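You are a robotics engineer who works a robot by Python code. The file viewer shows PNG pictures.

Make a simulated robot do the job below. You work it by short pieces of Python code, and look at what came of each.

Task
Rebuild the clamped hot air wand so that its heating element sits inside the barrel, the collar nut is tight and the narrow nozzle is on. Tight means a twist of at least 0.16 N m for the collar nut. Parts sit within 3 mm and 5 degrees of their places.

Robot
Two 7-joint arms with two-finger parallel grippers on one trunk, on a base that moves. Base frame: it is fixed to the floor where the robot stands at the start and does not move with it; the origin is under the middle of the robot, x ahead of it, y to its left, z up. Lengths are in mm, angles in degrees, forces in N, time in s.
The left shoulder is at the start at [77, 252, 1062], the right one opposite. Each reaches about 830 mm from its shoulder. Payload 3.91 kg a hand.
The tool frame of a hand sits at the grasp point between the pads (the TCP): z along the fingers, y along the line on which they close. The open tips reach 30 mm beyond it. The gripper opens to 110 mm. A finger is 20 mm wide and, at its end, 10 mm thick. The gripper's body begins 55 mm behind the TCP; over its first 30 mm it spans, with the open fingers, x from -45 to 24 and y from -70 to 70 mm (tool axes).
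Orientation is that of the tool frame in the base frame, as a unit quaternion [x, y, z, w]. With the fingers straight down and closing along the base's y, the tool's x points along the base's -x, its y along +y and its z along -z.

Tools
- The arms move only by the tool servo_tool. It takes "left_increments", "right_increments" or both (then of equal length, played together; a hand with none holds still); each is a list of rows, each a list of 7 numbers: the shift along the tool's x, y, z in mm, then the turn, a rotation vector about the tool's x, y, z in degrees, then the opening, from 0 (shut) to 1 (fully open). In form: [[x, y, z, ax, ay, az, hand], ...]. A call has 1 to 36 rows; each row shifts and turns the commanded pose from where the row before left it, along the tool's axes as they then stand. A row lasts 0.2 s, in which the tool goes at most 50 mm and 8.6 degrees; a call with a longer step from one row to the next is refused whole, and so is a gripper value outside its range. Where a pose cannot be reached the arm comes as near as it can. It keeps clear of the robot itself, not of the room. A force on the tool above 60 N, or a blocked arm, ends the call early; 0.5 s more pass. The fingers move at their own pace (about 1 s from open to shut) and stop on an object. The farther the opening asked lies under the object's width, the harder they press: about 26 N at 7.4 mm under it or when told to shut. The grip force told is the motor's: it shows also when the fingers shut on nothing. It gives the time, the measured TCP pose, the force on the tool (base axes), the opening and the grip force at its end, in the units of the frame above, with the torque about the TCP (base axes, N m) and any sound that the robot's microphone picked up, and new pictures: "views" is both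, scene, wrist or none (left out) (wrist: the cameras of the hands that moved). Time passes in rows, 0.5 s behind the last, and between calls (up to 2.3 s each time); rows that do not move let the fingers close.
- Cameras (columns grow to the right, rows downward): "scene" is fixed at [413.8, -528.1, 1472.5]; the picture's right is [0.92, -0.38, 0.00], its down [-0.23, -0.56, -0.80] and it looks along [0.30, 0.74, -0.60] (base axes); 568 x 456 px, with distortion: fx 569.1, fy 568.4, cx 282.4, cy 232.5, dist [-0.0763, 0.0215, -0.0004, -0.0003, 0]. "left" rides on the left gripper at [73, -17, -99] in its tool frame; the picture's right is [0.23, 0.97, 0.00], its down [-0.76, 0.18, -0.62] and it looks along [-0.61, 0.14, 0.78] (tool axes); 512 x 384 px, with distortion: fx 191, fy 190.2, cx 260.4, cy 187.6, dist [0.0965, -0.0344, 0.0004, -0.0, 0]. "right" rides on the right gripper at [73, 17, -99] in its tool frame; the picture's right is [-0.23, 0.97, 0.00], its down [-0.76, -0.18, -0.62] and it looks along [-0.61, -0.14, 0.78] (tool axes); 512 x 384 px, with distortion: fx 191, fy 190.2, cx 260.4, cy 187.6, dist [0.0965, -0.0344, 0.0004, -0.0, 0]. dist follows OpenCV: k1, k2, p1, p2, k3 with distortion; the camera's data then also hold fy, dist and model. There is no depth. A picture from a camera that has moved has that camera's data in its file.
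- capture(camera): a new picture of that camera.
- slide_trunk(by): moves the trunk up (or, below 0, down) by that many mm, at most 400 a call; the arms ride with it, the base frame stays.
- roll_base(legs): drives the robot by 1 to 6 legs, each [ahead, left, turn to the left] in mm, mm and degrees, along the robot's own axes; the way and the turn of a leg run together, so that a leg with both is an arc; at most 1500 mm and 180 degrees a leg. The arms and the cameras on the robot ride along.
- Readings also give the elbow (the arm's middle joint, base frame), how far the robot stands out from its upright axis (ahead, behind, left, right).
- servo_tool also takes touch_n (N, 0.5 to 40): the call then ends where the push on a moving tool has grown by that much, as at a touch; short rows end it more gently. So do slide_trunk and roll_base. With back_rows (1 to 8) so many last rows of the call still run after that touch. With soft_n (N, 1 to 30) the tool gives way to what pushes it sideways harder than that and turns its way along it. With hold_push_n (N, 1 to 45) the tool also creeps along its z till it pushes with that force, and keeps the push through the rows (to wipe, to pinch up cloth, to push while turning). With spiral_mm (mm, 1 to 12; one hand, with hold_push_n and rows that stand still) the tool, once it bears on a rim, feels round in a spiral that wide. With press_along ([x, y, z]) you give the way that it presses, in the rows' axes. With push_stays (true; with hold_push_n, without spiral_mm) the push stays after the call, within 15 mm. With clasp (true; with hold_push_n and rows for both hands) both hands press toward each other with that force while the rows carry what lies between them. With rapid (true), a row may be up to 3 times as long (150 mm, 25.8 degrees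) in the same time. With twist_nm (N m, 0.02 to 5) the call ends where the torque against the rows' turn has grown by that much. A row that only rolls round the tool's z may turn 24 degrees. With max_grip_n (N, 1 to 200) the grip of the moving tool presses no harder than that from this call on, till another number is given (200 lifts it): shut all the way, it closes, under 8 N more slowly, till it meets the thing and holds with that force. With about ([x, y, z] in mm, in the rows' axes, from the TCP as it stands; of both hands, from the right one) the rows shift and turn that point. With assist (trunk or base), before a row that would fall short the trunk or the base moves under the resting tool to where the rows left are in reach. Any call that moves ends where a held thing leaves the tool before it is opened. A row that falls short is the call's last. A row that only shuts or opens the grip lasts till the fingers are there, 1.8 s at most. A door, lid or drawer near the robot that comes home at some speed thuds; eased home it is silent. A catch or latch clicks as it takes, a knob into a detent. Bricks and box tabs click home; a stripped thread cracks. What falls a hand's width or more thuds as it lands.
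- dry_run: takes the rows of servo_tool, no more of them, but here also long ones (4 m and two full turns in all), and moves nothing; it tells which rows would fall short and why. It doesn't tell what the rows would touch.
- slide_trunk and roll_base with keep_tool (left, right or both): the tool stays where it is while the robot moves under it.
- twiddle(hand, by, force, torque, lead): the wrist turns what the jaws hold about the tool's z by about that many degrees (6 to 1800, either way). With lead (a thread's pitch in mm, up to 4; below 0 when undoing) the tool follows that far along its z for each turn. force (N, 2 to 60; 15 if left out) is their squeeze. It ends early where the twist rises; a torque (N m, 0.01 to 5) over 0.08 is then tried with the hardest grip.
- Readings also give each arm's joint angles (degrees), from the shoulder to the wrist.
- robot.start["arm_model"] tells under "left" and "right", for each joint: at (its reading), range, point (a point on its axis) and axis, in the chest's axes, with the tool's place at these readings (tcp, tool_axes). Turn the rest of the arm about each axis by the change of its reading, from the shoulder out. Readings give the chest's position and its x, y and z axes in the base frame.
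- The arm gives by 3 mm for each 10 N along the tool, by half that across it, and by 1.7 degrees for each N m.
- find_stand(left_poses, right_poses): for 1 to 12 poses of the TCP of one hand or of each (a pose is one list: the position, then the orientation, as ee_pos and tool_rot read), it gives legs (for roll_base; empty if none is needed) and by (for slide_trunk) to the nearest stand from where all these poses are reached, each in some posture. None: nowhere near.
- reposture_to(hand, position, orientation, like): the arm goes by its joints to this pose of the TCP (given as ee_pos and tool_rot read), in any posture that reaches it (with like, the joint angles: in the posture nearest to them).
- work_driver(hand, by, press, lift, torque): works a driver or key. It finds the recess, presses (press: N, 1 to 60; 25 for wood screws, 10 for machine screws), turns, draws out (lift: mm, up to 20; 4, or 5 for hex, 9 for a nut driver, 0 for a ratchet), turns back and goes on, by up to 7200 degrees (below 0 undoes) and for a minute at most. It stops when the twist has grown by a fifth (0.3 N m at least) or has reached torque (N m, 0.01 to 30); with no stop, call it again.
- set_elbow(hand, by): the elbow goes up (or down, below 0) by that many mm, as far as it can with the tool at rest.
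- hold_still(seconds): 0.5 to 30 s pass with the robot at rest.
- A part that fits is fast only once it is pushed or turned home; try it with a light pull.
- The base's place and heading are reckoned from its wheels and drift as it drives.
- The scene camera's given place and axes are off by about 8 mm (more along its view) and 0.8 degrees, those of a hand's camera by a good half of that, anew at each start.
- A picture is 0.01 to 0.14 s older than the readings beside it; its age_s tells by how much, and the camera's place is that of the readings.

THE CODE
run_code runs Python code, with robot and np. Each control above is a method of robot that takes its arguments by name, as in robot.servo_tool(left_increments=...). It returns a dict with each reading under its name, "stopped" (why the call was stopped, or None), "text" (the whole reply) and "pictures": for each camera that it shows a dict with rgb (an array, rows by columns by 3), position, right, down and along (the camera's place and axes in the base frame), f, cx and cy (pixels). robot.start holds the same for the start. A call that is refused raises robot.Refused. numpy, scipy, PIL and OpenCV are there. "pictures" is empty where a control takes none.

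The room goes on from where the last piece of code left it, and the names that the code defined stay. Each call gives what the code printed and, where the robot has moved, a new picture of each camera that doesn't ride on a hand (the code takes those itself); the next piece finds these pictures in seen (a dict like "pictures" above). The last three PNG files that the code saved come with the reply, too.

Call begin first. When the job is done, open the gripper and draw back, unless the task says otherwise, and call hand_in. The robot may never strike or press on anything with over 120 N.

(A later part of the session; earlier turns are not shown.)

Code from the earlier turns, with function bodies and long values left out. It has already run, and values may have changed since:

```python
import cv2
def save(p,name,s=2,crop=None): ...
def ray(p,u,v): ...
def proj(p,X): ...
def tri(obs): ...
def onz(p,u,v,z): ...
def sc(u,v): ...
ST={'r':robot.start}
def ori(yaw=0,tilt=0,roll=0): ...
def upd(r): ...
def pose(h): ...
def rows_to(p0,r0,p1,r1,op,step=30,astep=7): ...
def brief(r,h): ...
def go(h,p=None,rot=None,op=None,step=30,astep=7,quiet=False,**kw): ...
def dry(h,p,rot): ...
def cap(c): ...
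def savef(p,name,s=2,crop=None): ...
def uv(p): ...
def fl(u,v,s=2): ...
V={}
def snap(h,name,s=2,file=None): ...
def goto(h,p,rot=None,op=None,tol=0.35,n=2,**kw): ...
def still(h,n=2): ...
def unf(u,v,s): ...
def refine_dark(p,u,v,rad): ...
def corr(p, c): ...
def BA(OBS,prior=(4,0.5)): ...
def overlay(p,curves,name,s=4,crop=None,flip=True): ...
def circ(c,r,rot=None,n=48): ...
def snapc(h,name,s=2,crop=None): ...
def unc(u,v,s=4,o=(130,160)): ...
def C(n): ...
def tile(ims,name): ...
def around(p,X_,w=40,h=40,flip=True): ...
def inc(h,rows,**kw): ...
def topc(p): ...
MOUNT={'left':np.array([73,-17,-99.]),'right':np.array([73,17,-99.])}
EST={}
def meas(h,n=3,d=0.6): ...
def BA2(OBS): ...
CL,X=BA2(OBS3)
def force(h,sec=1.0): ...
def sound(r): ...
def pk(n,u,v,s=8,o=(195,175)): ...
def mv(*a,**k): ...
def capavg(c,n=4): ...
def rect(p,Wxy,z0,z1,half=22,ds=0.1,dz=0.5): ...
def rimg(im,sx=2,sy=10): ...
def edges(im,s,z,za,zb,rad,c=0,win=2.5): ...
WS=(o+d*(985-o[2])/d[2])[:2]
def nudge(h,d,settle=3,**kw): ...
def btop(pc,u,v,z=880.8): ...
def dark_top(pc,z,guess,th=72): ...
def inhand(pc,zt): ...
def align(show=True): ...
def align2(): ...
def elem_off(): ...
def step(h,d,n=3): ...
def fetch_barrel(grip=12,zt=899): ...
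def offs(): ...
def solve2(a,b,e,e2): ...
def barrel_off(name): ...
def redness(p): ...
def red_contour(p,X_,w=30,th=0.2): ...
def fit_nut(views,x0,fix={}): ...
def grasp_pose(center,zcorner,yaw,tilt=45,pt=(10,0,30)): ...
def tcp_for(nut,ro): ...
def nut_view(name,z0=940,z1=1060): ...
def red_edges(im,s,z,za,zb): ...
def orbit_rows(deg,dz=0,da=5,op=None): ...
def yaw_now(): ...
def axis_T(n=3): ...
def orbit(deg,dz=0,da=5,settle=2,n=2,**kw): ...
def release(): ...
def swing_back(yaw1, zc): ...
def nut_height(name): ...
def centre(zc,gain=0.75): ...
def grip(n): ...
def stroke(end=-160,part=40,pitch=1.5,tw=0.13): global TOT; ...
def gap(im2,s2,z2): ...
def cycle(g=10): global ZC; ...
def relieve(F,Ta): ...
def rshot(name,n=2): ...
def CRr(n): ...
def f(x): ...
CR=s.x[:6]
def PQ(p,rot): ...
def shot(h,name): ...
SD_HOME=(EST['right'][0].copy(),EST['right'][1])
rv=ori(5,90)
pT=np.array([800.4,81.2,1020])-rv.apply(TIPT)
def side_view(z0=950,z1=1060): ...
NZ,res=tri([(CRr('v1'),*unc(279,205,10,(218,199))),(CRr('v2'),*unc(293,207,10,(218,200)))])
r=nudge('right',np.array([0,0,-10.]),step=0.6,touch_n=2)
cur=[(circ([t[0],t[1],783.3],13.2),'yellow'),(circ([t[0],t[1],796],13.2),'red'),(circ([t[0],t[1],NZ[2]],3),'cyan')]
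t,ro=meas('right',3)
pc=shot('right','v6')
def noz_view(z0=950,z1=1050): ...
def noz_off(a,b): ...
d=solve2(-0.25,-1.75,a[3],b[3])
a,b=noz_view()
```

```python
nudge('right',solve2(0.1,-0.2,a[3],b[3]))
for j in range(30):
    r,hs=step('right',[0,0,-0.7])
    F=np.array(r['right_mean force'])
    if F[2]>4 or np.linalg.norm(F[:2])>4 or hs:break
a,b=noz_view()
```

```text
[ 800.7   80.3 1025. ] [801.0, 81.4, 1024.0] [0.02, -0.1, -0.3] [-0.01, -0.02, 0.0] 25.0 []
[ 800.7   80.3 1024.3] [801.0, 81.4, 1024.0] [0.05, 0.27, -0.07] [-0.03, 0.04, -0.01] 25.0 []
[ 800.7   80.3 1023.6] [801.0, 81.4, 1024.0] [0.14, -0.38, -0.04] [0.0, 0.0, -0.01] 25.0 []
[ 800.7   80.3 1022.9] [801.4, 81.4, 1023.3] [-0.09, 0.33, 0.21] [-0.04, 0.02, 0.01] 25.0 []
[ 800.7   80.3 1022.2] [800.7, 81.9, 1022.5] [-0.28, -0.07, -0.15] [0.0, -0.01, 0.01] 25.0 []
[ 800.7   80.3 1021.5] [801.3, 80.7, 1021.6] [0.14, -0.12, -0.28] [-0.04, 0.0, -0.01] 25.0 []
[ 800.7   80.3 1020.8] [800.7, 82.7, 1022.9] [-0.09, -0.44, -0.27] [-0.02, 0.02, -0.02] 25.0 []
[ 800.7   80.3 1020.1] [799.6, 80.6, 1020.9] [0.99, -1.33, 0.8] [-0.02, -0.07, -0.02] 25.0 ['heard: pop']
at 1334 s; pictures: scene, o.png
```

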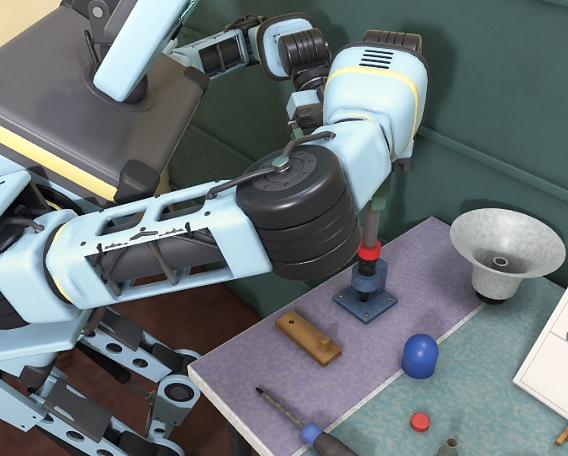

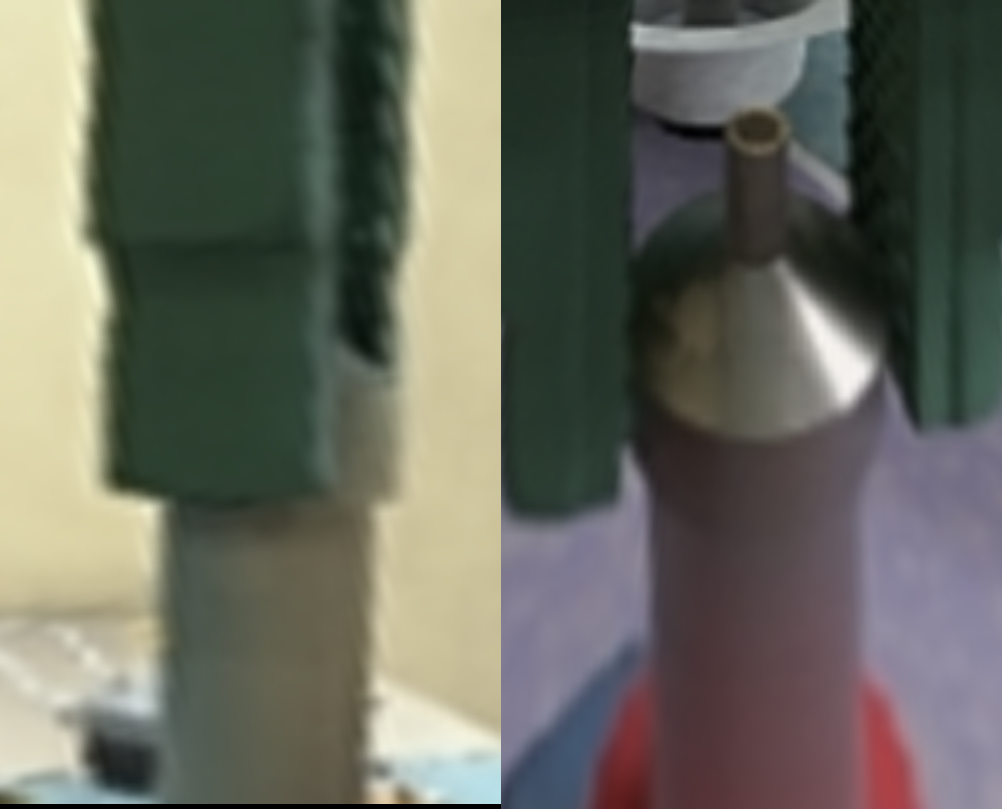

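```python
nudge('right',solve2(-0.8,0,a[3],b[3])+[0,0,-1.5],step=1)
a,b=noz_view();noz_off(a,b)
r=mv('right',op=0.4,settle=8)
force('right',1);sound(ST['r'])
a,b=noz_view();noz_off(a,b)
```

```text
left: barrel (np.float64(1.29), np.float64(21.15)) nozzle(left edge is finger) (np.float64(0.1), np.float64(28.72)) right edge 14.46 | right: barrel (np.float64(0.2), np.float64(20.84)) spout (np.float64(0.91), np.float64(7.17))
right pos [800.3, 80.9, 1019.5] rot [0.088, 0.996, 0.004, -0.001] F [0.6, -0.2, 0.2] T [0.01, 0.02, -0.02] open 43.6 grip 0.0 stopped: None
F [-0.5 -0.8 -0.2] T [0.03 0.   0.03] open 43.6 grip 0.0
left: barrel (np.float64(0.74), np.float64(21.1)) nozzle(left edge is finger) (np.float64(0.74), np.float64(30.29)) right edge 15.88 | right: barrel (np.float64(-0.16), np.float64(20.62)) spout (np.float64(1.04), np.float64(7.65))
at 1338 s; pictures: scene, o.png
```

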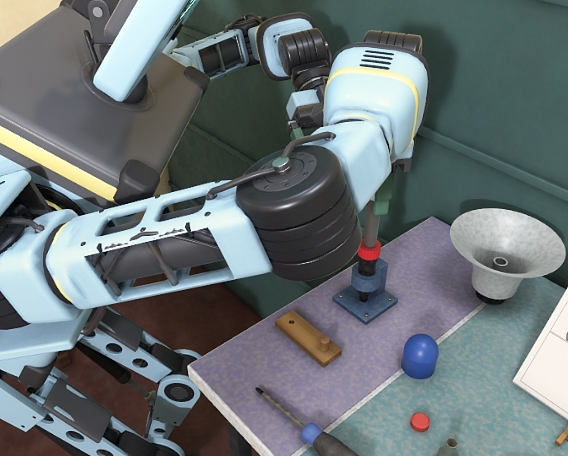

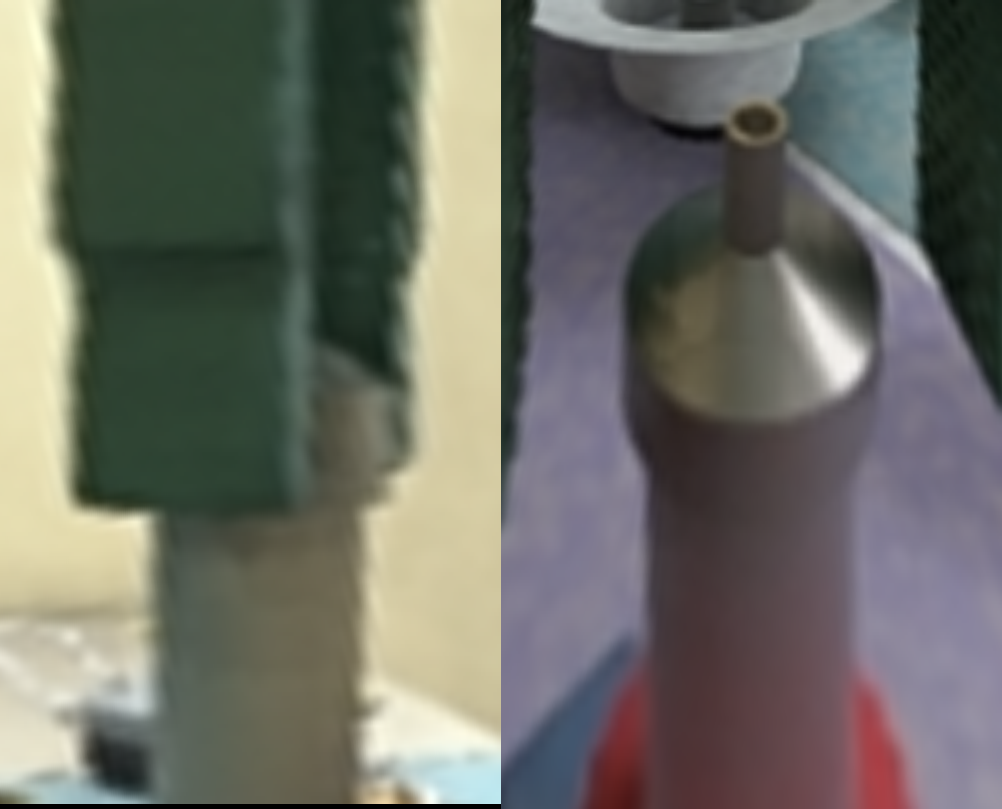

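```python
nudge('right',np.array([0,0,45.]),step=5)
a,b=noz_view()
SE=capavg('scene',3);im,s,z,e=rect(SE,WS,950,1050,half=25)
tile([rimg(a[0],1,4),rimg(b[0],1,3.1),rimg(im,1,4)],'o.png')
```

```text
at 1341 s; pictures: scene, o.png
```

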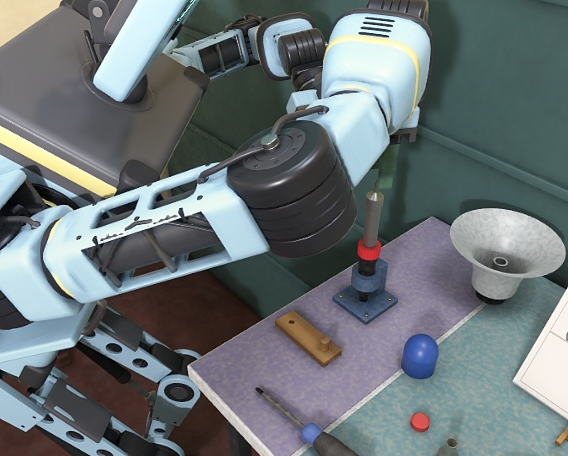

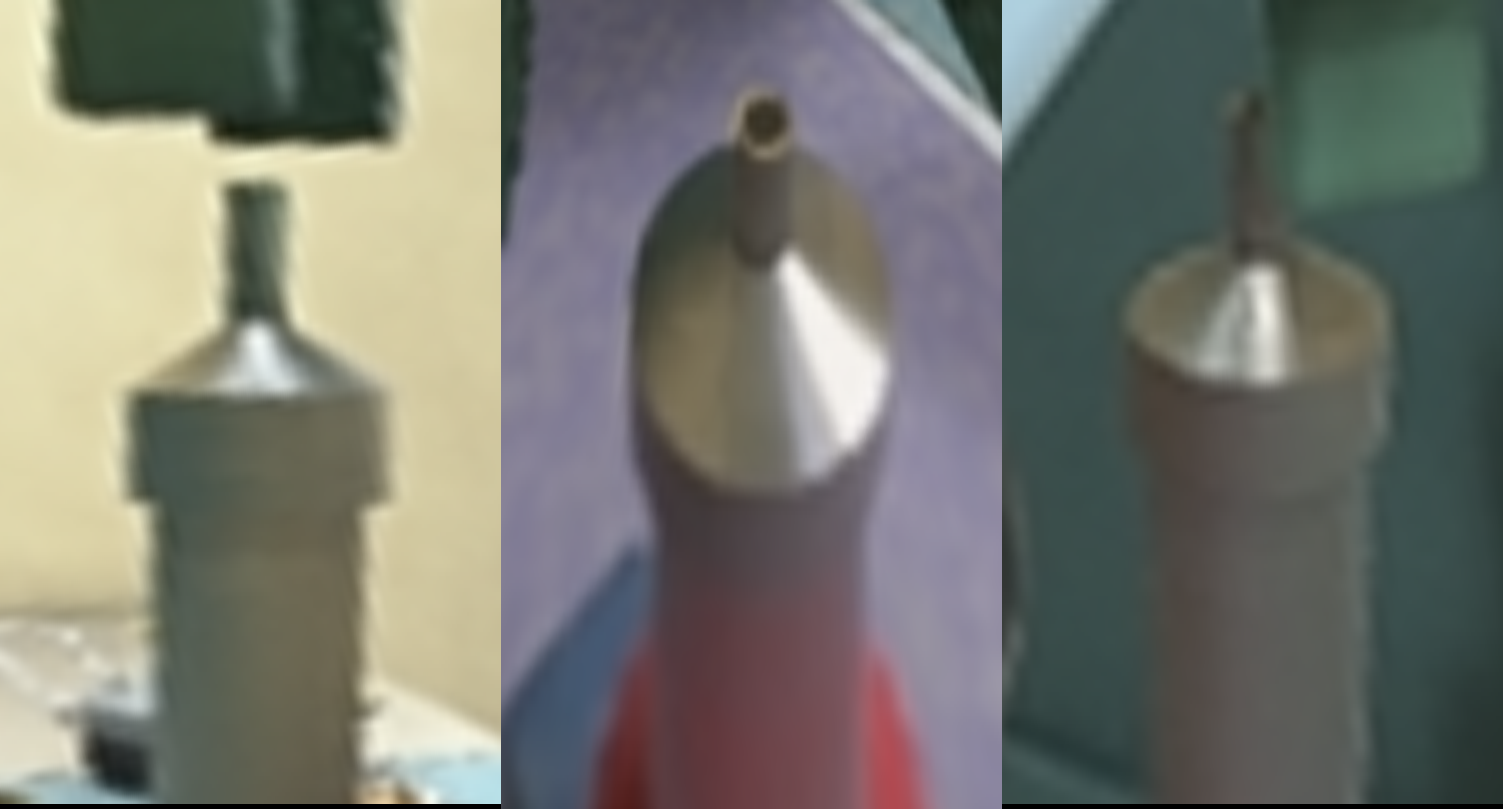

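```python
def lview(z0=950,z1=1050):
    t,ro=EST['left'];p=dict(capavg('left',2));p['position']=t+ro.apply(MOUNT['left']);pl=corr(p,CL)
    return rect(pl,[800.4,81.2],z0,z1,half=25,dz=0.25)
def noz_state():
    im,s,z,eL=lview();bl=edges(im,s,z,955,972,10.7,c=0.7)[0]
    col=im[:,(np.abs(s-bl)>11.6)&(np.abs(s-bl)<12.4)].mean(1).sum(1);m=(z<1000)&(z>970)
    g=np.gradient(cv2.GaussianBlur(col[:,None],(0,0),2)[:,0]);zb=z[m][np.argmax(g[m])]
    return float(bl),float(zb)
print(noz_state())
mv('right',op=0.0,max_grip_n=10,settle=6)
t,ro=meas('right',2)
mv('right',[800.4,81.2,1060],ori(-10),step=2,touch_n=2)
for j in range(40):
    r,hs=step('right',[0,0,-0.7])
    F=np.array(r['right_mean force']);print('      ',noz_state())
    if F[2]>14 or np.linalg.norm(F[:2])>6 or hs:break
a,b=noz_view()
```

```text
(0.78, 987.25)
right pos [801.8, 81.0, 1064.5] rot [0.088, 0.996, 0.004, -0.001] F [1.3, 0.7, 0.0] T [-0.02, -0.01, 0.01] open 0.0 grip 0.1 stopped: None
meas [ 800.85   81.03 1064.32] sd [0.82 0.52 0.4 ] yaw/tilt [-10.1    0.07   0.47]
right pos [801.5, 81.1, 1059.3] rot [0.089, 0.996, -0.001, -0.002] F [0.6, 0.9, 0.1] T [-0.03, -0.01, 0.02] open 0.0 grip 0.1 stopped: None
[ 800.4   81.2 1059.3] [799.6, 80.9, 1058.5] [0.35, 0.18, -0.04] [0.01, 0.02, -0.02] 0.0 []
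       (0.79, 987.25)
[ 800.4   81.2 1058.6] [799.5, 80.9, 1058.2] [-0.25, -0.29, 1.46] [-0.01, -0.01, -0.02] 0.0 []
       (0.71, 987.0)
[ 800.4   81.2 1057.9] [799.5, 81.2, 1058.0] [-0.12, 0.45, 2.33] [0.03, -0.02, 0.02] 0.0 []
       (0.68, 986.75)
[ 800.4   81.2 1057.2] [800.6, 80.9, 1057.3] [0.36, 0.03, 2.57] [-0.01, -0.01, 0.0] 0.0 []
       (0.73, 986.0)
[ 800.4   81.2 1056.5] [800.4, 81.1, 1056.9] [0.28, 0.12, 4.21] [-0.03, -0.02, 0.01] 0.0 []
       (0.6, 985.75)
[ 800.4   81.2 1055.8] [800.4, 81.1, 1056.9] [-0.02, -0.03, 3.82] [0.03, 0.0, 0.0] 0.0 []
       (0.61, 985.75)
[ 800.4   81.2 1055.1] [800.0, 80.4, 1055.9] [0.27, 0.45, 2.64] [-0.03, 0.02, 0.01] 0.0 []
       (0.65, 984.5)
[ 800.4   81.2 1054.4] [799.9, 80.2, 1056.1] [0.2, 0.41, 2.7] [-0.03, -0.04, -0.02] 0.0 []
       (0.67, 983.5)
[ 800.4   81.2 1053.7] [799.9, 80.2, 1056.1] [-0.06, 0.53, 2.73] [0.04, -0.03, -0.01] 0.0 []
       (0.66, 983.5)
[ 800.4   81.2 1053. ] [800.9, 81.0, 1054.8] [-0.09, 0.37, 3.89] [-0.03, 0.02, -0.02] 0.0 []
       (0.58, 983.0)
[ 800.4   81.2 1052.3] [800.9, 81.0, 1054.8] [-0.18, 0.01, 4.03] [0.0, 0.03, -0.01] 0.0 []
       (0.6, 982.75)
[ 800.4   81.2 1051.6] [799.7, 80.0, 1054.4] [-0.08, 0.08, 5.44] [-0.01, -0.02, -0.01] 0.0 []
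       (0.56, 982.25)
[ 800.4   81.2 1050.9] [799.7, 80.0, 1054.4] [-0.19, 0.32, 5.24] [-0.01, 0.03, -0.04] 0.0 []
       (0.54, 982.25)
[ 800.4   81.2 1050.2] [799.5, 80.3, 1054.2] [-0.15, -0.17, 6.21] [-0.01, 0.01, -0.03] 0.0 []
       (0.54, 982.0)
[ 800.4   81.2 1049.5] [800.9, 82.3, 1052.4] [-0.4, 0.14, 7.74] [-0.02, 0.0, 0.01] 0.0 []
       (0.45, 981.25)
[ 800.4   81.2 1048.8] [800.9, 82.3, 1052.4] [-0.45, -0.08, 7.42] [0.0, -0.01, -0.01] 0.0 []
       (0.44, 981.25)
[ 800.4   81.2 1048.1] [800.8, 82.3, 1052.4] [-0.44, -0.37, 7.7] [0.02, 0.0, 0.04] 0.0 []
       (0.44, 981.25)
[ 800.4   81.2 1047.4] [800.2, 81.2, 1052.9] [-0.37, 0.16, 8.27] [-0.01, 0.05, -0.02] 0.0 []
       (0.37, 980.75)
[ 800.4   81.2 1046.7] [800.2, 81.2, 1052.9] [-0.78, 0.62, 8.02] [0.04, 0.03, -0.01] 0.0 []
       (0.37, 980.75)
[ 800.4   81.2 1046. ] [800.7, 81.3, 1052.7] [-0.54, 0.29, 9.66] [-0.01, 0.04, -0.01] 0.0 []
       (0.3, 980.5)
[ 800.4   81.2 1045.3] [800.1, 80.5, 1049.6] [-0.27, 0.16, 9.09] [-0.01, 0.04, 0.02] 0.0 []
       (0.3, 978.0)
[ 800.4   81.2 1044.6] [799.9, 79.9, 1049.0] [-0.16, -0.04, 8.59] [0.01, -0.02, 0.03] 0.0 ['heard: snap']
       (0.4, 977.25)
at 1368 s; pictures: scene, o.png
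```

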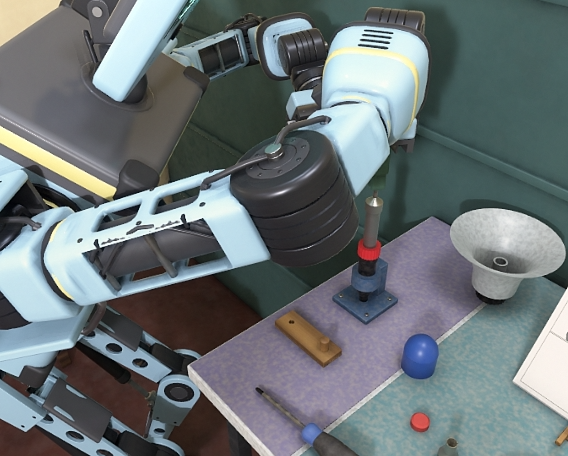

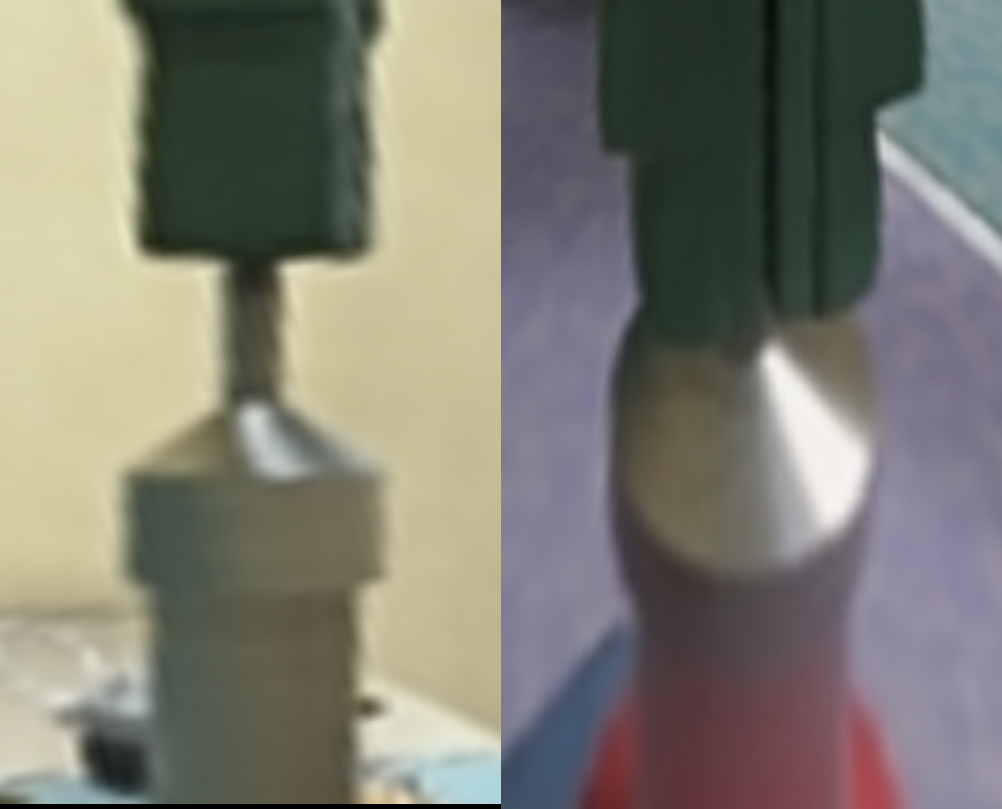

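```python
nudge('right',np.array([0,0,14.]),step=2)
print(noz_state())
mv('right',op=0.42,settle=5)
t,ro=meas('right',2)
mv('right',[800.4,81.2,1008.3],ori(-10),step=4,touch_n=2.5)
t,ro=meas('right',2,d=0.4)
for i in range(3):
    a,b=noz_view();t,ro=EST['right']
    im,s,z,eR=b;br=edges(im,s,z,945,965,10.7,c=0.0)[0];tl=(t[:2]-[800.4,81.2])@eR[:2];print(br,tl,t)
    if abs(br-tl)<0.45:break
    nudge('right',0.7*(br-tl)*eR)
mv('right',op=0.28,settle=3)
mv('right',op=0.0,max_grip_n=24,settle=7);force('right')
for j in range(40):
    r,hs=step('right',[0,0,1.0],n=2+1)
    F=np.array(r['right_mean force'])
    if F[2]<-24 or np.linalg.norm(F[:2])>8 or EST['right'][0][2]>1030:break
a,b=noz_view()
```

```text
(0.71, 977.5)
right pos [801.4, 79.2, 1060.5] rot [0.088, 0.996, 0.0, -0.002] F [-0.7, -0.2, 0.5] T [0.01, -0.01, 0.01] open 46.2 grip 0.2 stopped: None
meas [ 800.22   80.81 1057.97] sd [0.83 0.57 0.88] yaw/tilt [-10.1    0.23   0.02]
right pos [800.3, 80.9, 1010.1] rot [0.084, 0.996, 0.0, 0.001] F [0.4, 0.2, -0.5] T [0.02, 0.02, -0.03] open 46.2 grip 0.0 stopped: None
meas [ 799.76   80.49 1009.38] sd [0.64 0.41 0.82] yaw/tilt [-9.76 -0.1  -0.12]
-0.52 0.8968890976861181 [ 799.76258134   80.48742624 1009.38483523]
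-0.39 -0.0905722629763381 [ 800.12687372   81.4099243  1009.38483523]
right pos [802.1, 80.2, 1010.6] rot [0.085, 0.996, -0.001, 0.001] F [0.3, 0.5, 0.2] T [0.01, 0.01, 0.01] open 31.0 grip 0.0 stopped: None
right pos [802.1, 80.2, 1010.6] rot [0.085, 0.996, -0.001, 0.001] F [0.4, 0.4, 0.1] T [0.01, -0.01, 0.04] open 25.0 grip 25.2 stopped: None
F [-0.4 -0.8 -0.3] T [-0.01 -0.01 -0.03] open 25.0 grip 26.1
[ 800.1   81.4 1010.4] [802.1, 80.2, 1010.6] [0.12, 0.28, -0.2] [0.01, 0.01, 0.01] 25.0 []
[ 800.1   81.4 1011.4] [802.2, 80.1, 1010.7] [-0.2, 0.23, -1.77] [-0.02, -0.01, 0.0] 25.0 []
[ 800.1   81.4 1012.4] [802.3, 80.0, 1010.8] [-0.37, 0.14, -5.37] [0.04, 0.02, -0.01] 25.0 []
[ 800.1   81.4 1013.4] [802.0, 80.1, 1010.8] [0.53, -0.28, -7.89] [-0.02, -0.04, 0.01] 25.0 []
[ 800.1   81.4 1014.4] [803.4, 80.3, 1011.3] [-0.34, -0.06, -9.24] [-0.02, -0.02, -0.03] 25.0 []
[ 800.1   81.4 1015.4] [803.3, 81.4, 1012.2] [-0.01, -0.82, -8.66] [-0.08, -0.02, 0.01] 25.0 []
[ 800.1   81.4 1016.4] [801.3, 79.6, 1012.9] [-0.68, -0.76, -8.9] [-0.04, 0.0, 0.0] 25.0 []
[ 800.1   81.4 1017.4] [801.7, 82.2, 1017.5] [0.12, -0.47, -3.18] [-0.01, -0.01, 0.03] 25.0 []
[ 800.1   81.4 1018.4] [801.7, 80.8, 1017.4] [0.66, -0.39, -3.09] [0.03, 0.0, -0.02] 25.0 []
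[ 800.1   81.4 1019.4] [801.6, 80.4, 1019.2] [0.17, -0.16, -2.21] [-0.04, -0.04, 0.02] 25.0 ['heard: pop']
[ 800.1   81.4 1020.4] [801.6, 80.4, 1019.2] [0.7, -0.69, -0.54] [0.03, -0.03, 0.0] 25.0 []
[ 800.1   81.4 1021.4] [801.7, 81.8, 1020.9] [0.25, -0.2, -0.46] [0.0, -0.03, 0.01] 25.0 []
[ 800.1   81.4 1022.4] [801.3, 81.9, 1023.2] [-0.23, -0.01, -0.47] [-0.01, 0.01, 0.02] 25.0 []
[ 800.1   81.4 1023.4] [801.3, 81.0, 1022.4] [-0.04, -0.07, -0.22] [0.0, 0.0, 0.01] 25.0 []
[ 800.1   81.4 1024.4] [801.4, 81.0, 1024.3] [-0.19, 0.09, -0.21] [0.02, 0.01, 0.01] 25.0 []
[ 800.1   81.4 1025.4] [800.2, 82.5, 1026.4] [-0.21, 0.0, -0.07] [0.02, 0.0, 0.03] 25.0 []
[ 800.1   81.4 1026.4] [801.1, 81.2, 1027.6] [-0.14, 0.23, 0.05] [-0.01, -0.02, 0.0] 25.0 []
[ 800.1   81.4 1027.4] [800.0, 82.3, 1027.9] [-0.07, -0.09, -0.12] [0.02, 0.0, 0.0] 25.0 []
[ 800.1   81.4 1028.4] [800.5, 79.8, 1028.3] [-0.18, -0.11, -0.19] [-0.02, 0.01, 0.0] 25.0 []
[ 800.1   81.4 1029.4] [801.7, 81.9, 1029.7] [0.01, 0.46, -0.27] [-0.01, -0.02, 0.0] 25.0 []
[ 800.1   81.4 1030.4] [801.7, 81.9, 1029.6] [-0.05, 0.3, -0.41] [0.0, 0.02, 0.03] 25.0 []
at 1403 s; pictures: scene, o.png
```

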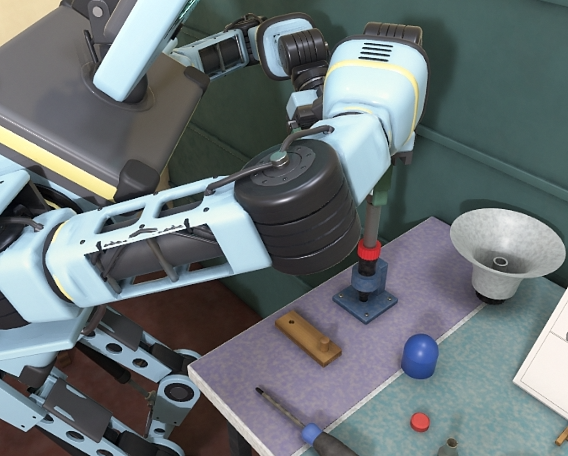

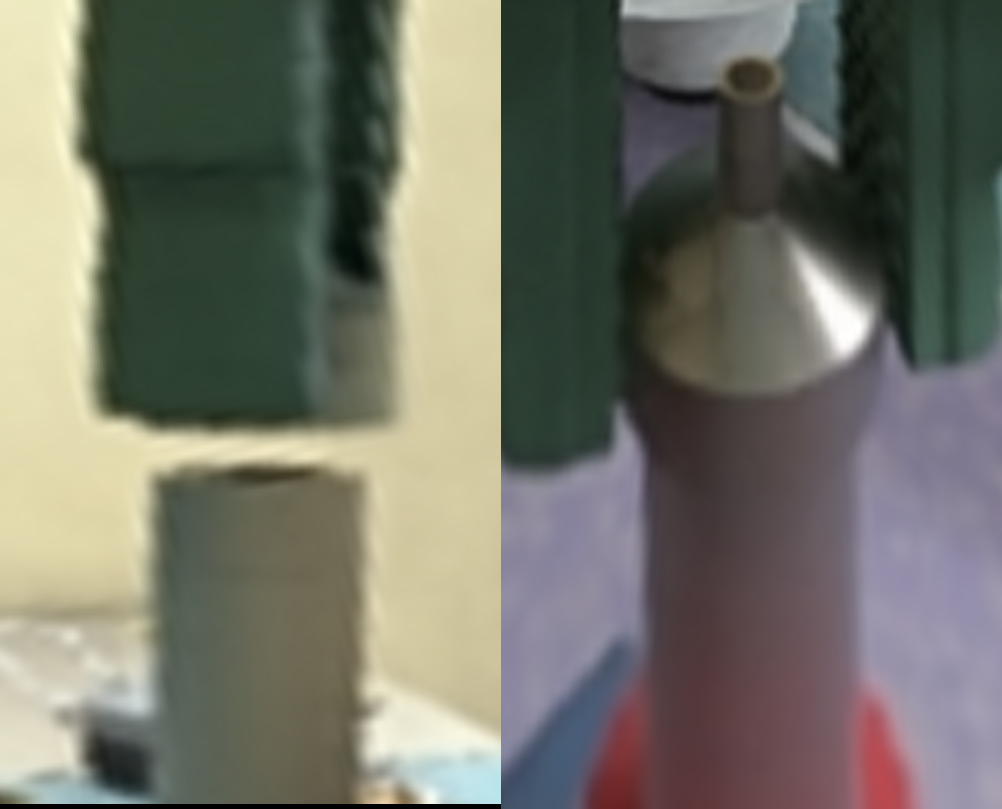

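```python
mv('right',[800.4,81.2,1058],ori(-10),step=6)
mv('right',[NZ[0],NZ[1],1058],ori(-10),step=20)
mv('right',[NZ[0],NZ[1],830],ori(-10),step=20)
t,ro=meas('right',1)
r=nudge('right',np.array([0,0,-20.]),step=0.8,touch_n=2);brief(r,'right')
mv('right',op=0.45,settle=6)
t,ro=meas('right',2,d=0.3);NZ2=t.copy();pc=shot('right','w1')
mv('right',t+[0,0,85],ro,step=12)
def fetch_sd():
    mv('right',SD_HOME[0]+[0,1,80],SD_HOME[1],op=0.55,step=20)
    meas('right',1)
    mv('right',SD_HOME[0]+[0.4,0.8,0.6],SD_HOME[1],step=6,touch_n=3)
    meas('right',2,d=0.4);shot('right','w2')
fetch_sd()
tile([overlay(V['w1'],[],None,4,(190,165,310,295))]+[overlay(V[n],[],None,2.3,(170,150,370,384)) for n in('u5','w2')],'o.png')
```

```text
right pos [802.1, 82.9, 1056.3] rot [0.085, 0.996, -0.001, 0.001] F [0.2, -0.1, -0.6] T [0.0, 0.0, 0.0] open 25.0 grip 25.9 stopped: None
right pos [727.2, -107.5, 1054.4] rot [0.085, 0.996, -0.001, 0.001] F [0.2, -0.6, 0.1] T [0.03, 0.03, -0.02] open 25.0 grip 25.9 stopped: None
right pos [729.1, -109.4, 829.5] rot [0.085, 0.996, -0.001, 0.001] F [-0.3, 0.4, -0.7] T [-0.02, -0.01, -0.02] open 25.0 grip 25.7 stopped: None
meas [ 728.62 -108.69  829.12] sd [0.82 0.6  0.79] yaw/tilt [-9.76 -0.1  -0.12]
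   >> stopped in row 22 (right hand): the force on the tool changed by as much as was asked; the commanded pose now lies on the row's line, as far along as the tool got
right pos [727.8, -107.3, 813.8] rot [0.085, 0.996, -0.001, 0.001] F [0.1, 0.4, 0.0] T [-0.01, -0.03, 0.03] open 25.0 grip 25.4 stopped: stopped in row 22 (right hand): the force on the tool changed by as much as was asked; the commanded pose now lies on the row's line, as far along as the tool got
right pos [727.8, -107.3, 813.8] rot [0.085, 0.996, -0.001, 0.001] F [-0.5, 0.2, -0.7] T [-0.01, 0.01, 0.0] open 50.0 grip 0.0 stopped: None
meas [ 727.36 -107.71  813.69] sd [0.54 0.87 0.37] yaw/tilt [-9.76 -0.1  -0.12]
right pos [729.4, -107.7, 898.9] rot [0.085, 0.996, -0.001, 0.001] F [-0.2, -1.2, -0.3] T [0.01, 0.03, -0.04] open 50.0 grip 0.0 stopped: None
right pos [626.4, -166.3, 897.7] rot [0.56, 0.828, -0.018, 0.032] F [0.1, -0.3, -0.6] T [0.0, -0.01, -0.04] open 61.0 grip 0.1 stopped: None
meas [ 625.76 -166.26  897.33] sd [0.44 0.4  0.46] yaw/tilt [-68.11  -1.88  -3.76]
right pos [627.6, -165.8, 816.7] rot [0.556, 0.83, -0.023, 0.033] F [-0.5, 0.4, -0.1] T [-0.02, 0.01, 0.0] open 61.0 grip 0.1 stopped: None
meas [ 627.77 -165.23  816.97] sd [0.41 0.3  0.44] yaw/tilt [-67.7   -1.67  -4.3 ]
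at 1432 s; pictures: scene, o.png
```

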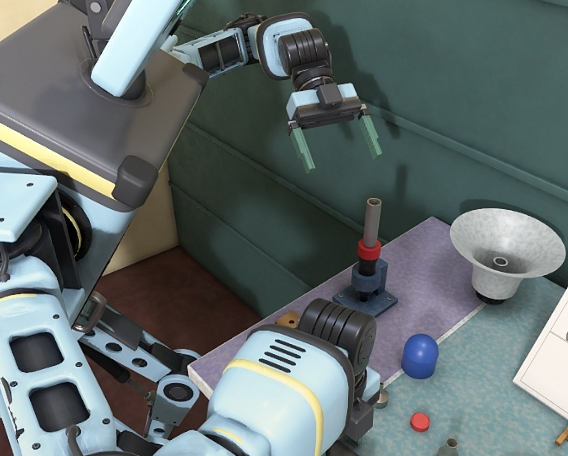

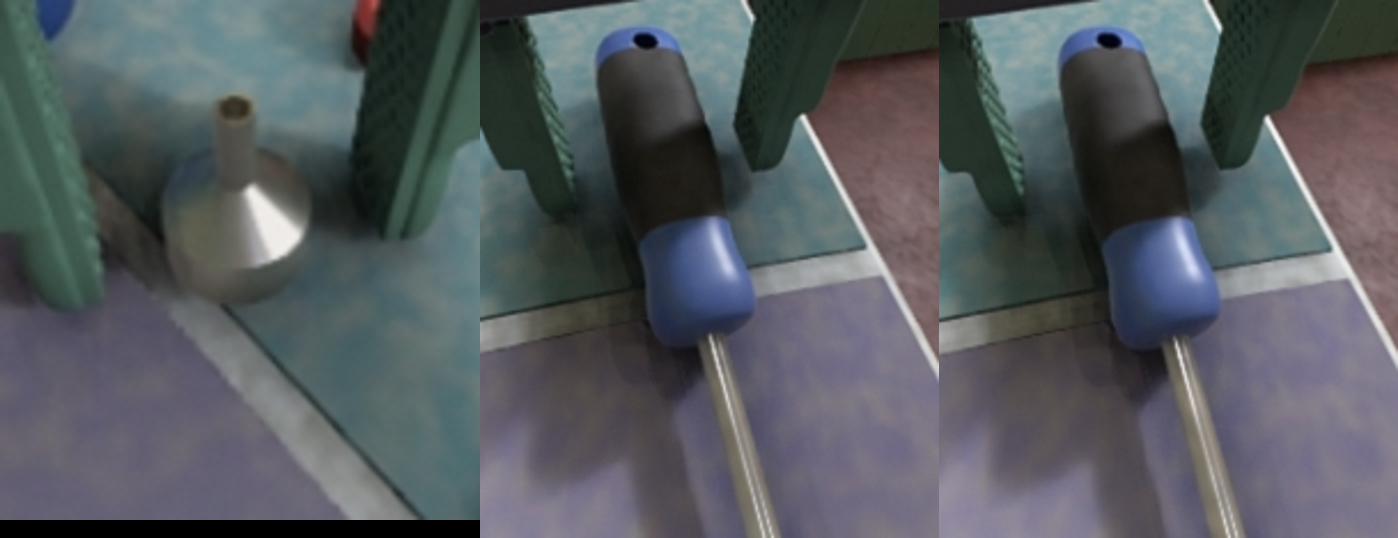

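```python
mv('right',op=0.36,settle=3); r=mv('right',op=0.0,max_grip_n=24,settle=7)
print(r['text'])
t0=EST['right'][0].copy(); SD_NOW=(t0.copy(),EST['right'][1])
r=mv('right',t0+[0,0,25],step=6)
force('right')
shot('right','w3'); tile([V['w3']['rgb']],'o.png')
```

```text
right pos [627.1, -165.6, 817.7] rot [0.556, 0.83, -0.023, 0.033] F [0.6, -0.4, 0.1] T [0.02, 0.02, 0.0] open 40.0 grip 0.1 stopped: None
right pos [627.2, -165.6, 817.7] rot [0.556, 0.83, -0.023, 0.033] F [0.3, -0.1, 0.0] T [0.03, -0.01, 0.0] open 32.7 grip 25.7 stopped: None
clock: 1435.2
left_ee_pos: [800.7, 205.5, 1020.4]
left_tool_rot: [0.627, 0.627, -0.326, 0.327]
left_contact_force: [0.2, 0.2, 0.2]
left_mean force: [0.12, -0.11, -0.01]
left_wrist_torque: [0.0, 0.0, 0.01]
left_opening: 110.1
left_gripper_force: 0.0
left_joint angles: [113.1, 67.7, -66.9, 137.1, 91.0, -48.0, 9.3]
left_elbow: [807.6, 663.0, 1056.2]
right_ee_pos: [627.2, -165.6, 817.7]
right_tool_rot: [0.556, 0.83, -0.023, 0.033]
right_contact_force: [0.3, -0.1, 0.0]
right_mean force: [0.16, -0.18, 0.04]
right_wrist_torque: [0.03, -0.01, 0.0]
right_opening: 32.7
right_gripper_force: 25.7
right_joint angles: [120.3, 58.1, -99.9, 121.9, -101.1, 82.1, -74.7]
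right_elbow: [361.8, -308.0, 1059.4]
right joints allow a turn about the tool's z of: [250.0, -100.0]
trunk travel left (down, up): [-332.0, 182.0]
robot x, y, heading: [352.0, 276.9, -27.1]
stands out: [503.0, 310.0, 618.0, 587.0]
chest position: [407.3, 250.0, 1080.1]
chest axes: [[0.7555, -0.3885, -0.5275], [0.4574, 0.8893, 0.0], [0.4691, -0.2413, 0.8495]]
stops so far: 1
right pos [627.4, -166.0, 842.0] rot [0.556, 0.83, -0.023, 0.033] F [0.1, -0.2, -1.0] T [-0.03, 0.01, -0.03] open 32.7 grip 25.7 stopped: None
F [ 0.7  0.4 -1. ] T [-0.05  0.03 -0.01] open 32.7 grip 26.0
Traceback (most recent call last):
  File "code116", line 7, in <module>
    shot('right','w3'); tile([V['w3']['rgb']],'o.png')
                        ~~~~^^^^^^^^^^^^^^^^^^^^^^^^^^
  File "code17", line 10, in tile
    W=sum(i.width for i in ims);H=max(i.height for i in ims);o=Image.new('RGB',(W,H));x=0
  File "code17", line 10, in <genexpr>
    W=sum(i.width for i in ims);H=max(i.height for i in ims);o=Image.new('RGB',(W,H));x=0
          ^^^^^^^
AttributeError: 'numpy.ndarray' object has no attribute 'width'
at 1438 s; pictures: scene
```

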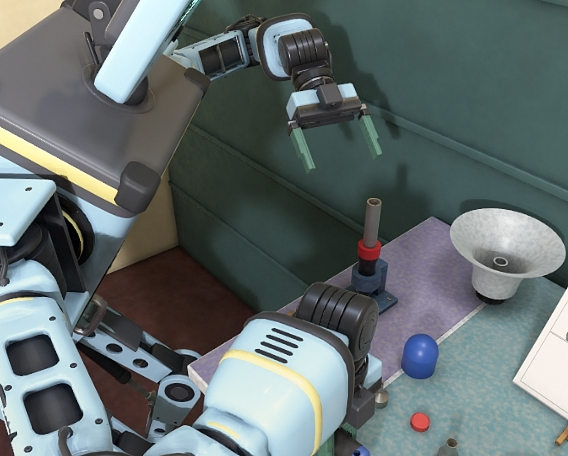

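```python
from PIL import Image
Image.fromarray(V['w3']['rgb']).resize((1024,768)).save('w3.png')
mv('right',[650,-170,1020],ori(-50,15),step=20)
mv('right',[700,-120,1130],ori(-15,55),step=20)
mv('right',[740,-50,1200],rv,step=20)
mv('right',pT+[0,0,15],rv,step=15)
meas('right',2)
_=side_view(950,1080)
```

```text
right pos [650.1, -170.9, 1022.5] rot [0.419, 0.898, -0.055, 0.12] F [0.0, -0.6, 0.3] T [0.0, -0.01, 0.0] open 32.7 grip 26.0 stopped: None
right pos [700.3, -119.0, 1131.8] rot [0.116, 0.879, -0.06, 0.459] F [1.0, -0.6, -0.5] T [0.01, 0.0, -0.01] open 32.7 grip 26.0 stopped: None
right pos [737.5, -52.5, 1199.9] rot [-0.031, 0.706, 0.029, 0.707] F [0.2, 0.4, -1.8] T [0.03, 0.03, 0.0] open 32.7 grip 26.2 stopped: None
right pos [781.6, 80.5, 1192.4] rot [-0.03, 0.706, 0.029, 0.707] F [0.3, 0.8, -0.3] T [0.02, 0.02, 0.02] open 32.7 grip 26.0 stopped: None
meas [ 781.34   79.63 1191.43] sd [0.7  0.65 0.72] yaw/tilt [ 91.06 -85.06  90.82]
at 1449 s; pictures: scene, w3.png, o.png
```

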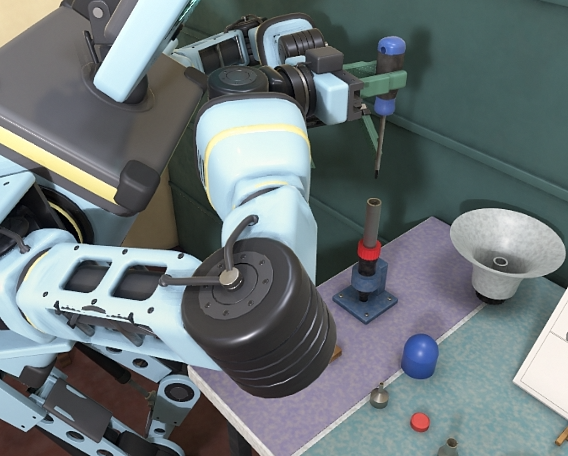

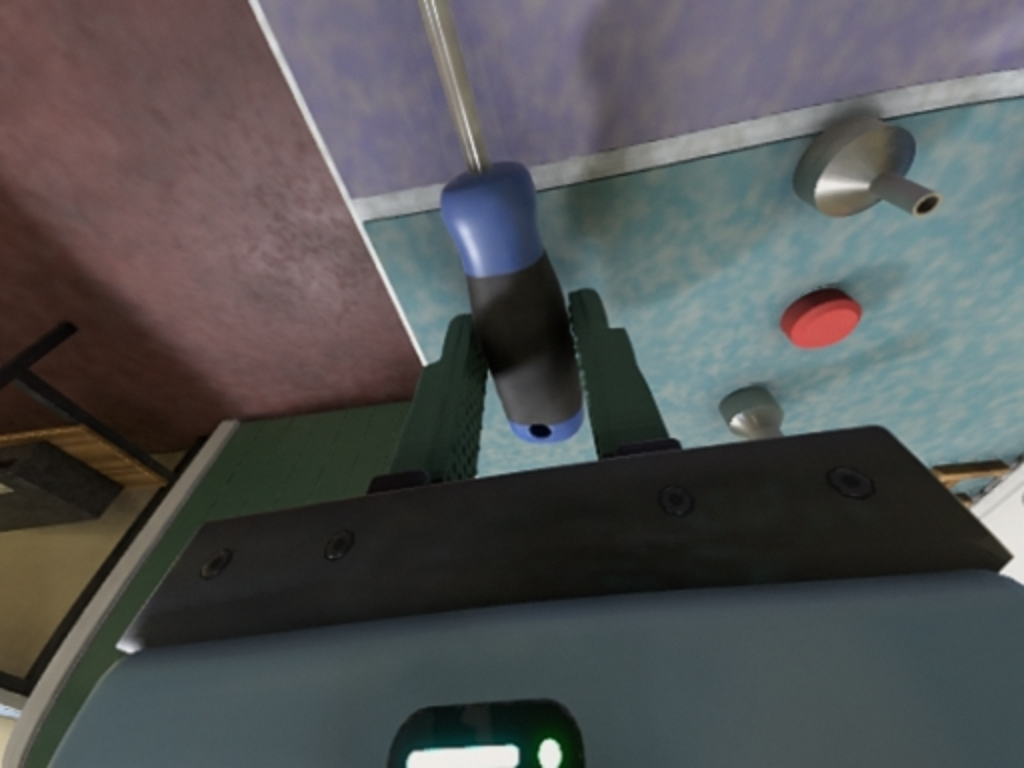

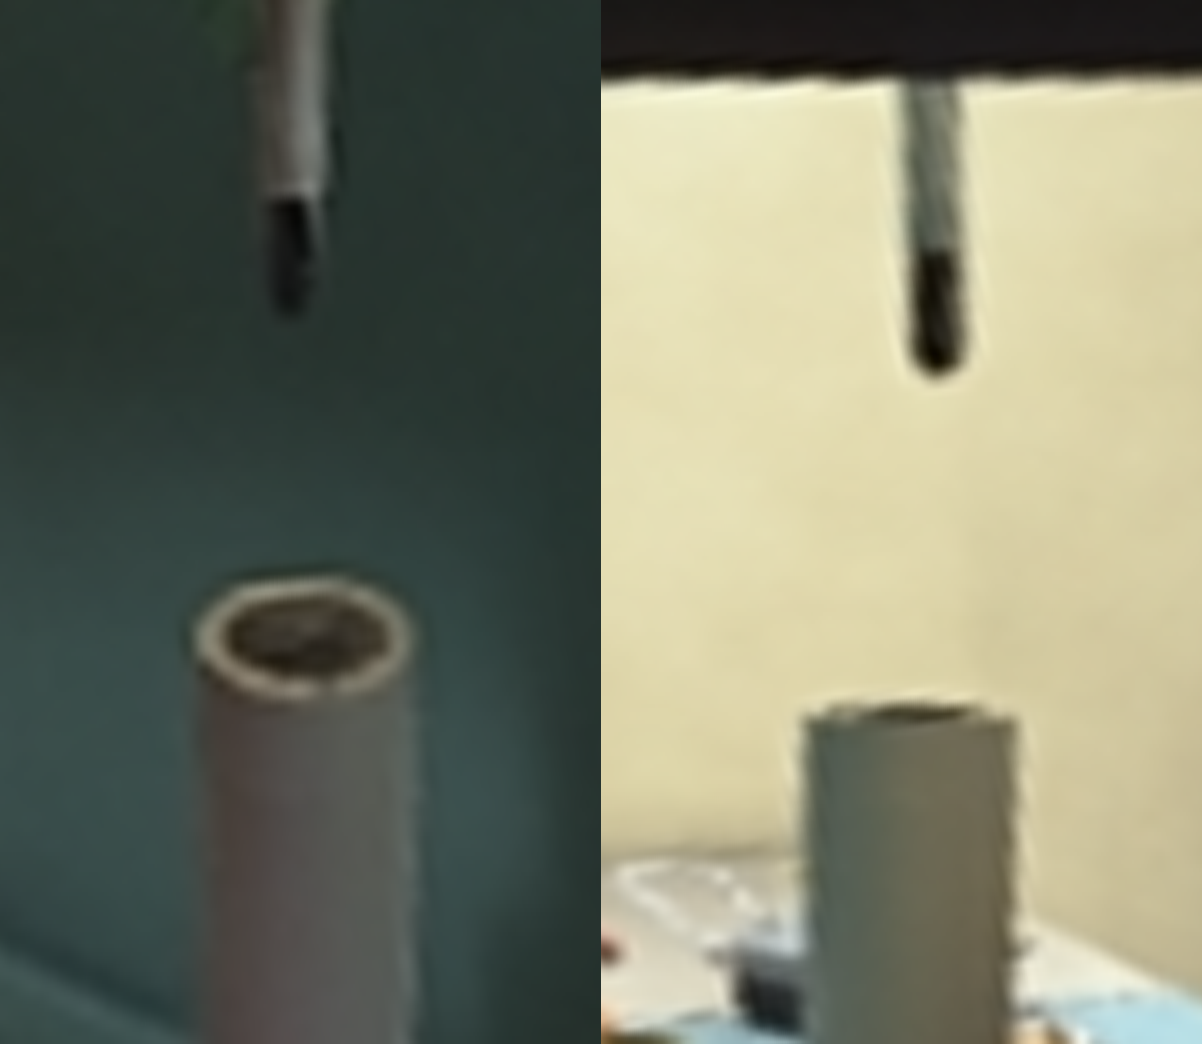

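```python
nudge('right',np.array([0,0,-24.]),step=6,touch_n=2)
meas('right',2)
im,s,z,e,im2,s2,z2,e2=side_view(950,1060)
print('scene barrel',edges(im,s,z,955,975,10.7,c=0),'shaft',edges(im,s,z,1015,1035,3,c=-1,win=4))
print('left barrel',edges(im2,s2,z2,960,980,10.7,c=0.7),'shaft',edges(im2,s2,z2,1015,1035,3,c=3,win=4))
print(e,e2)
```

```text
meas [ 780.65   79.26 1166.7 ] sd [1.07 0.47 0.34] yaw/tilt [ 91.04 -85.14  90.87]
scene barrel (np.float64(0.77), np.float64(21.74)) shaft (np.float64(0.03), np.float64(3.36))
left barrel (np.float64(0.91), np.float64(21.12)) shaft (np.float64(2.66), np.float64(5.68))
[ 0.83494908 -0.55032721  0.        ] [-0.99816487 -0.06055482  0.        ]
at 1453 s; pictures: scene, o.png
```

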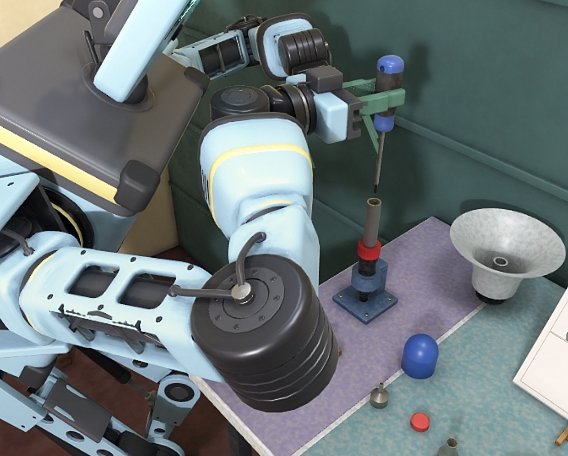

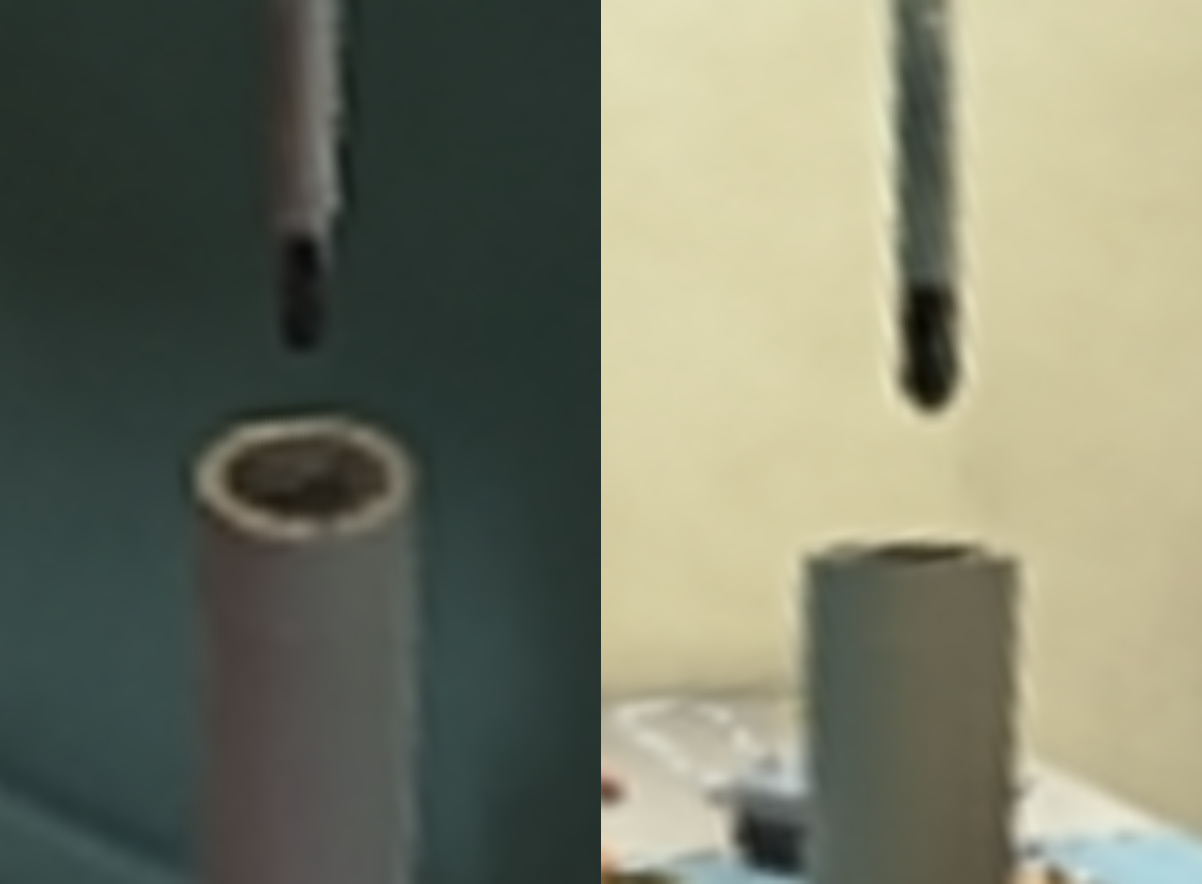

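```python
d=solve2(0.4,-1.8,e,e2);print(d)
nudge('right',d)
nudge('right',np.array([0,0,-11.]),step=4,touch_n=2)
im,s,z,e,im2,s2,z2,e2=side_view(950,1060)
print('left barrel',edges(im2,s2,z2,960,980,10.7,c=0.7),'shaft',edges(im2,s2,z2,1010,1030,3,c=1,win=4))
print(EST['right'][0])
```

```text
[1.69169695 1.83977965 0.        ]
left barrel (np.float64(0.84), np.float64(21.13)) shaft (np.float64(0.21), np.float64(5.86))
[ 782.34332639   81.09697226 1155.70334315]
at 1455 s; pictures: scene, o.png
```

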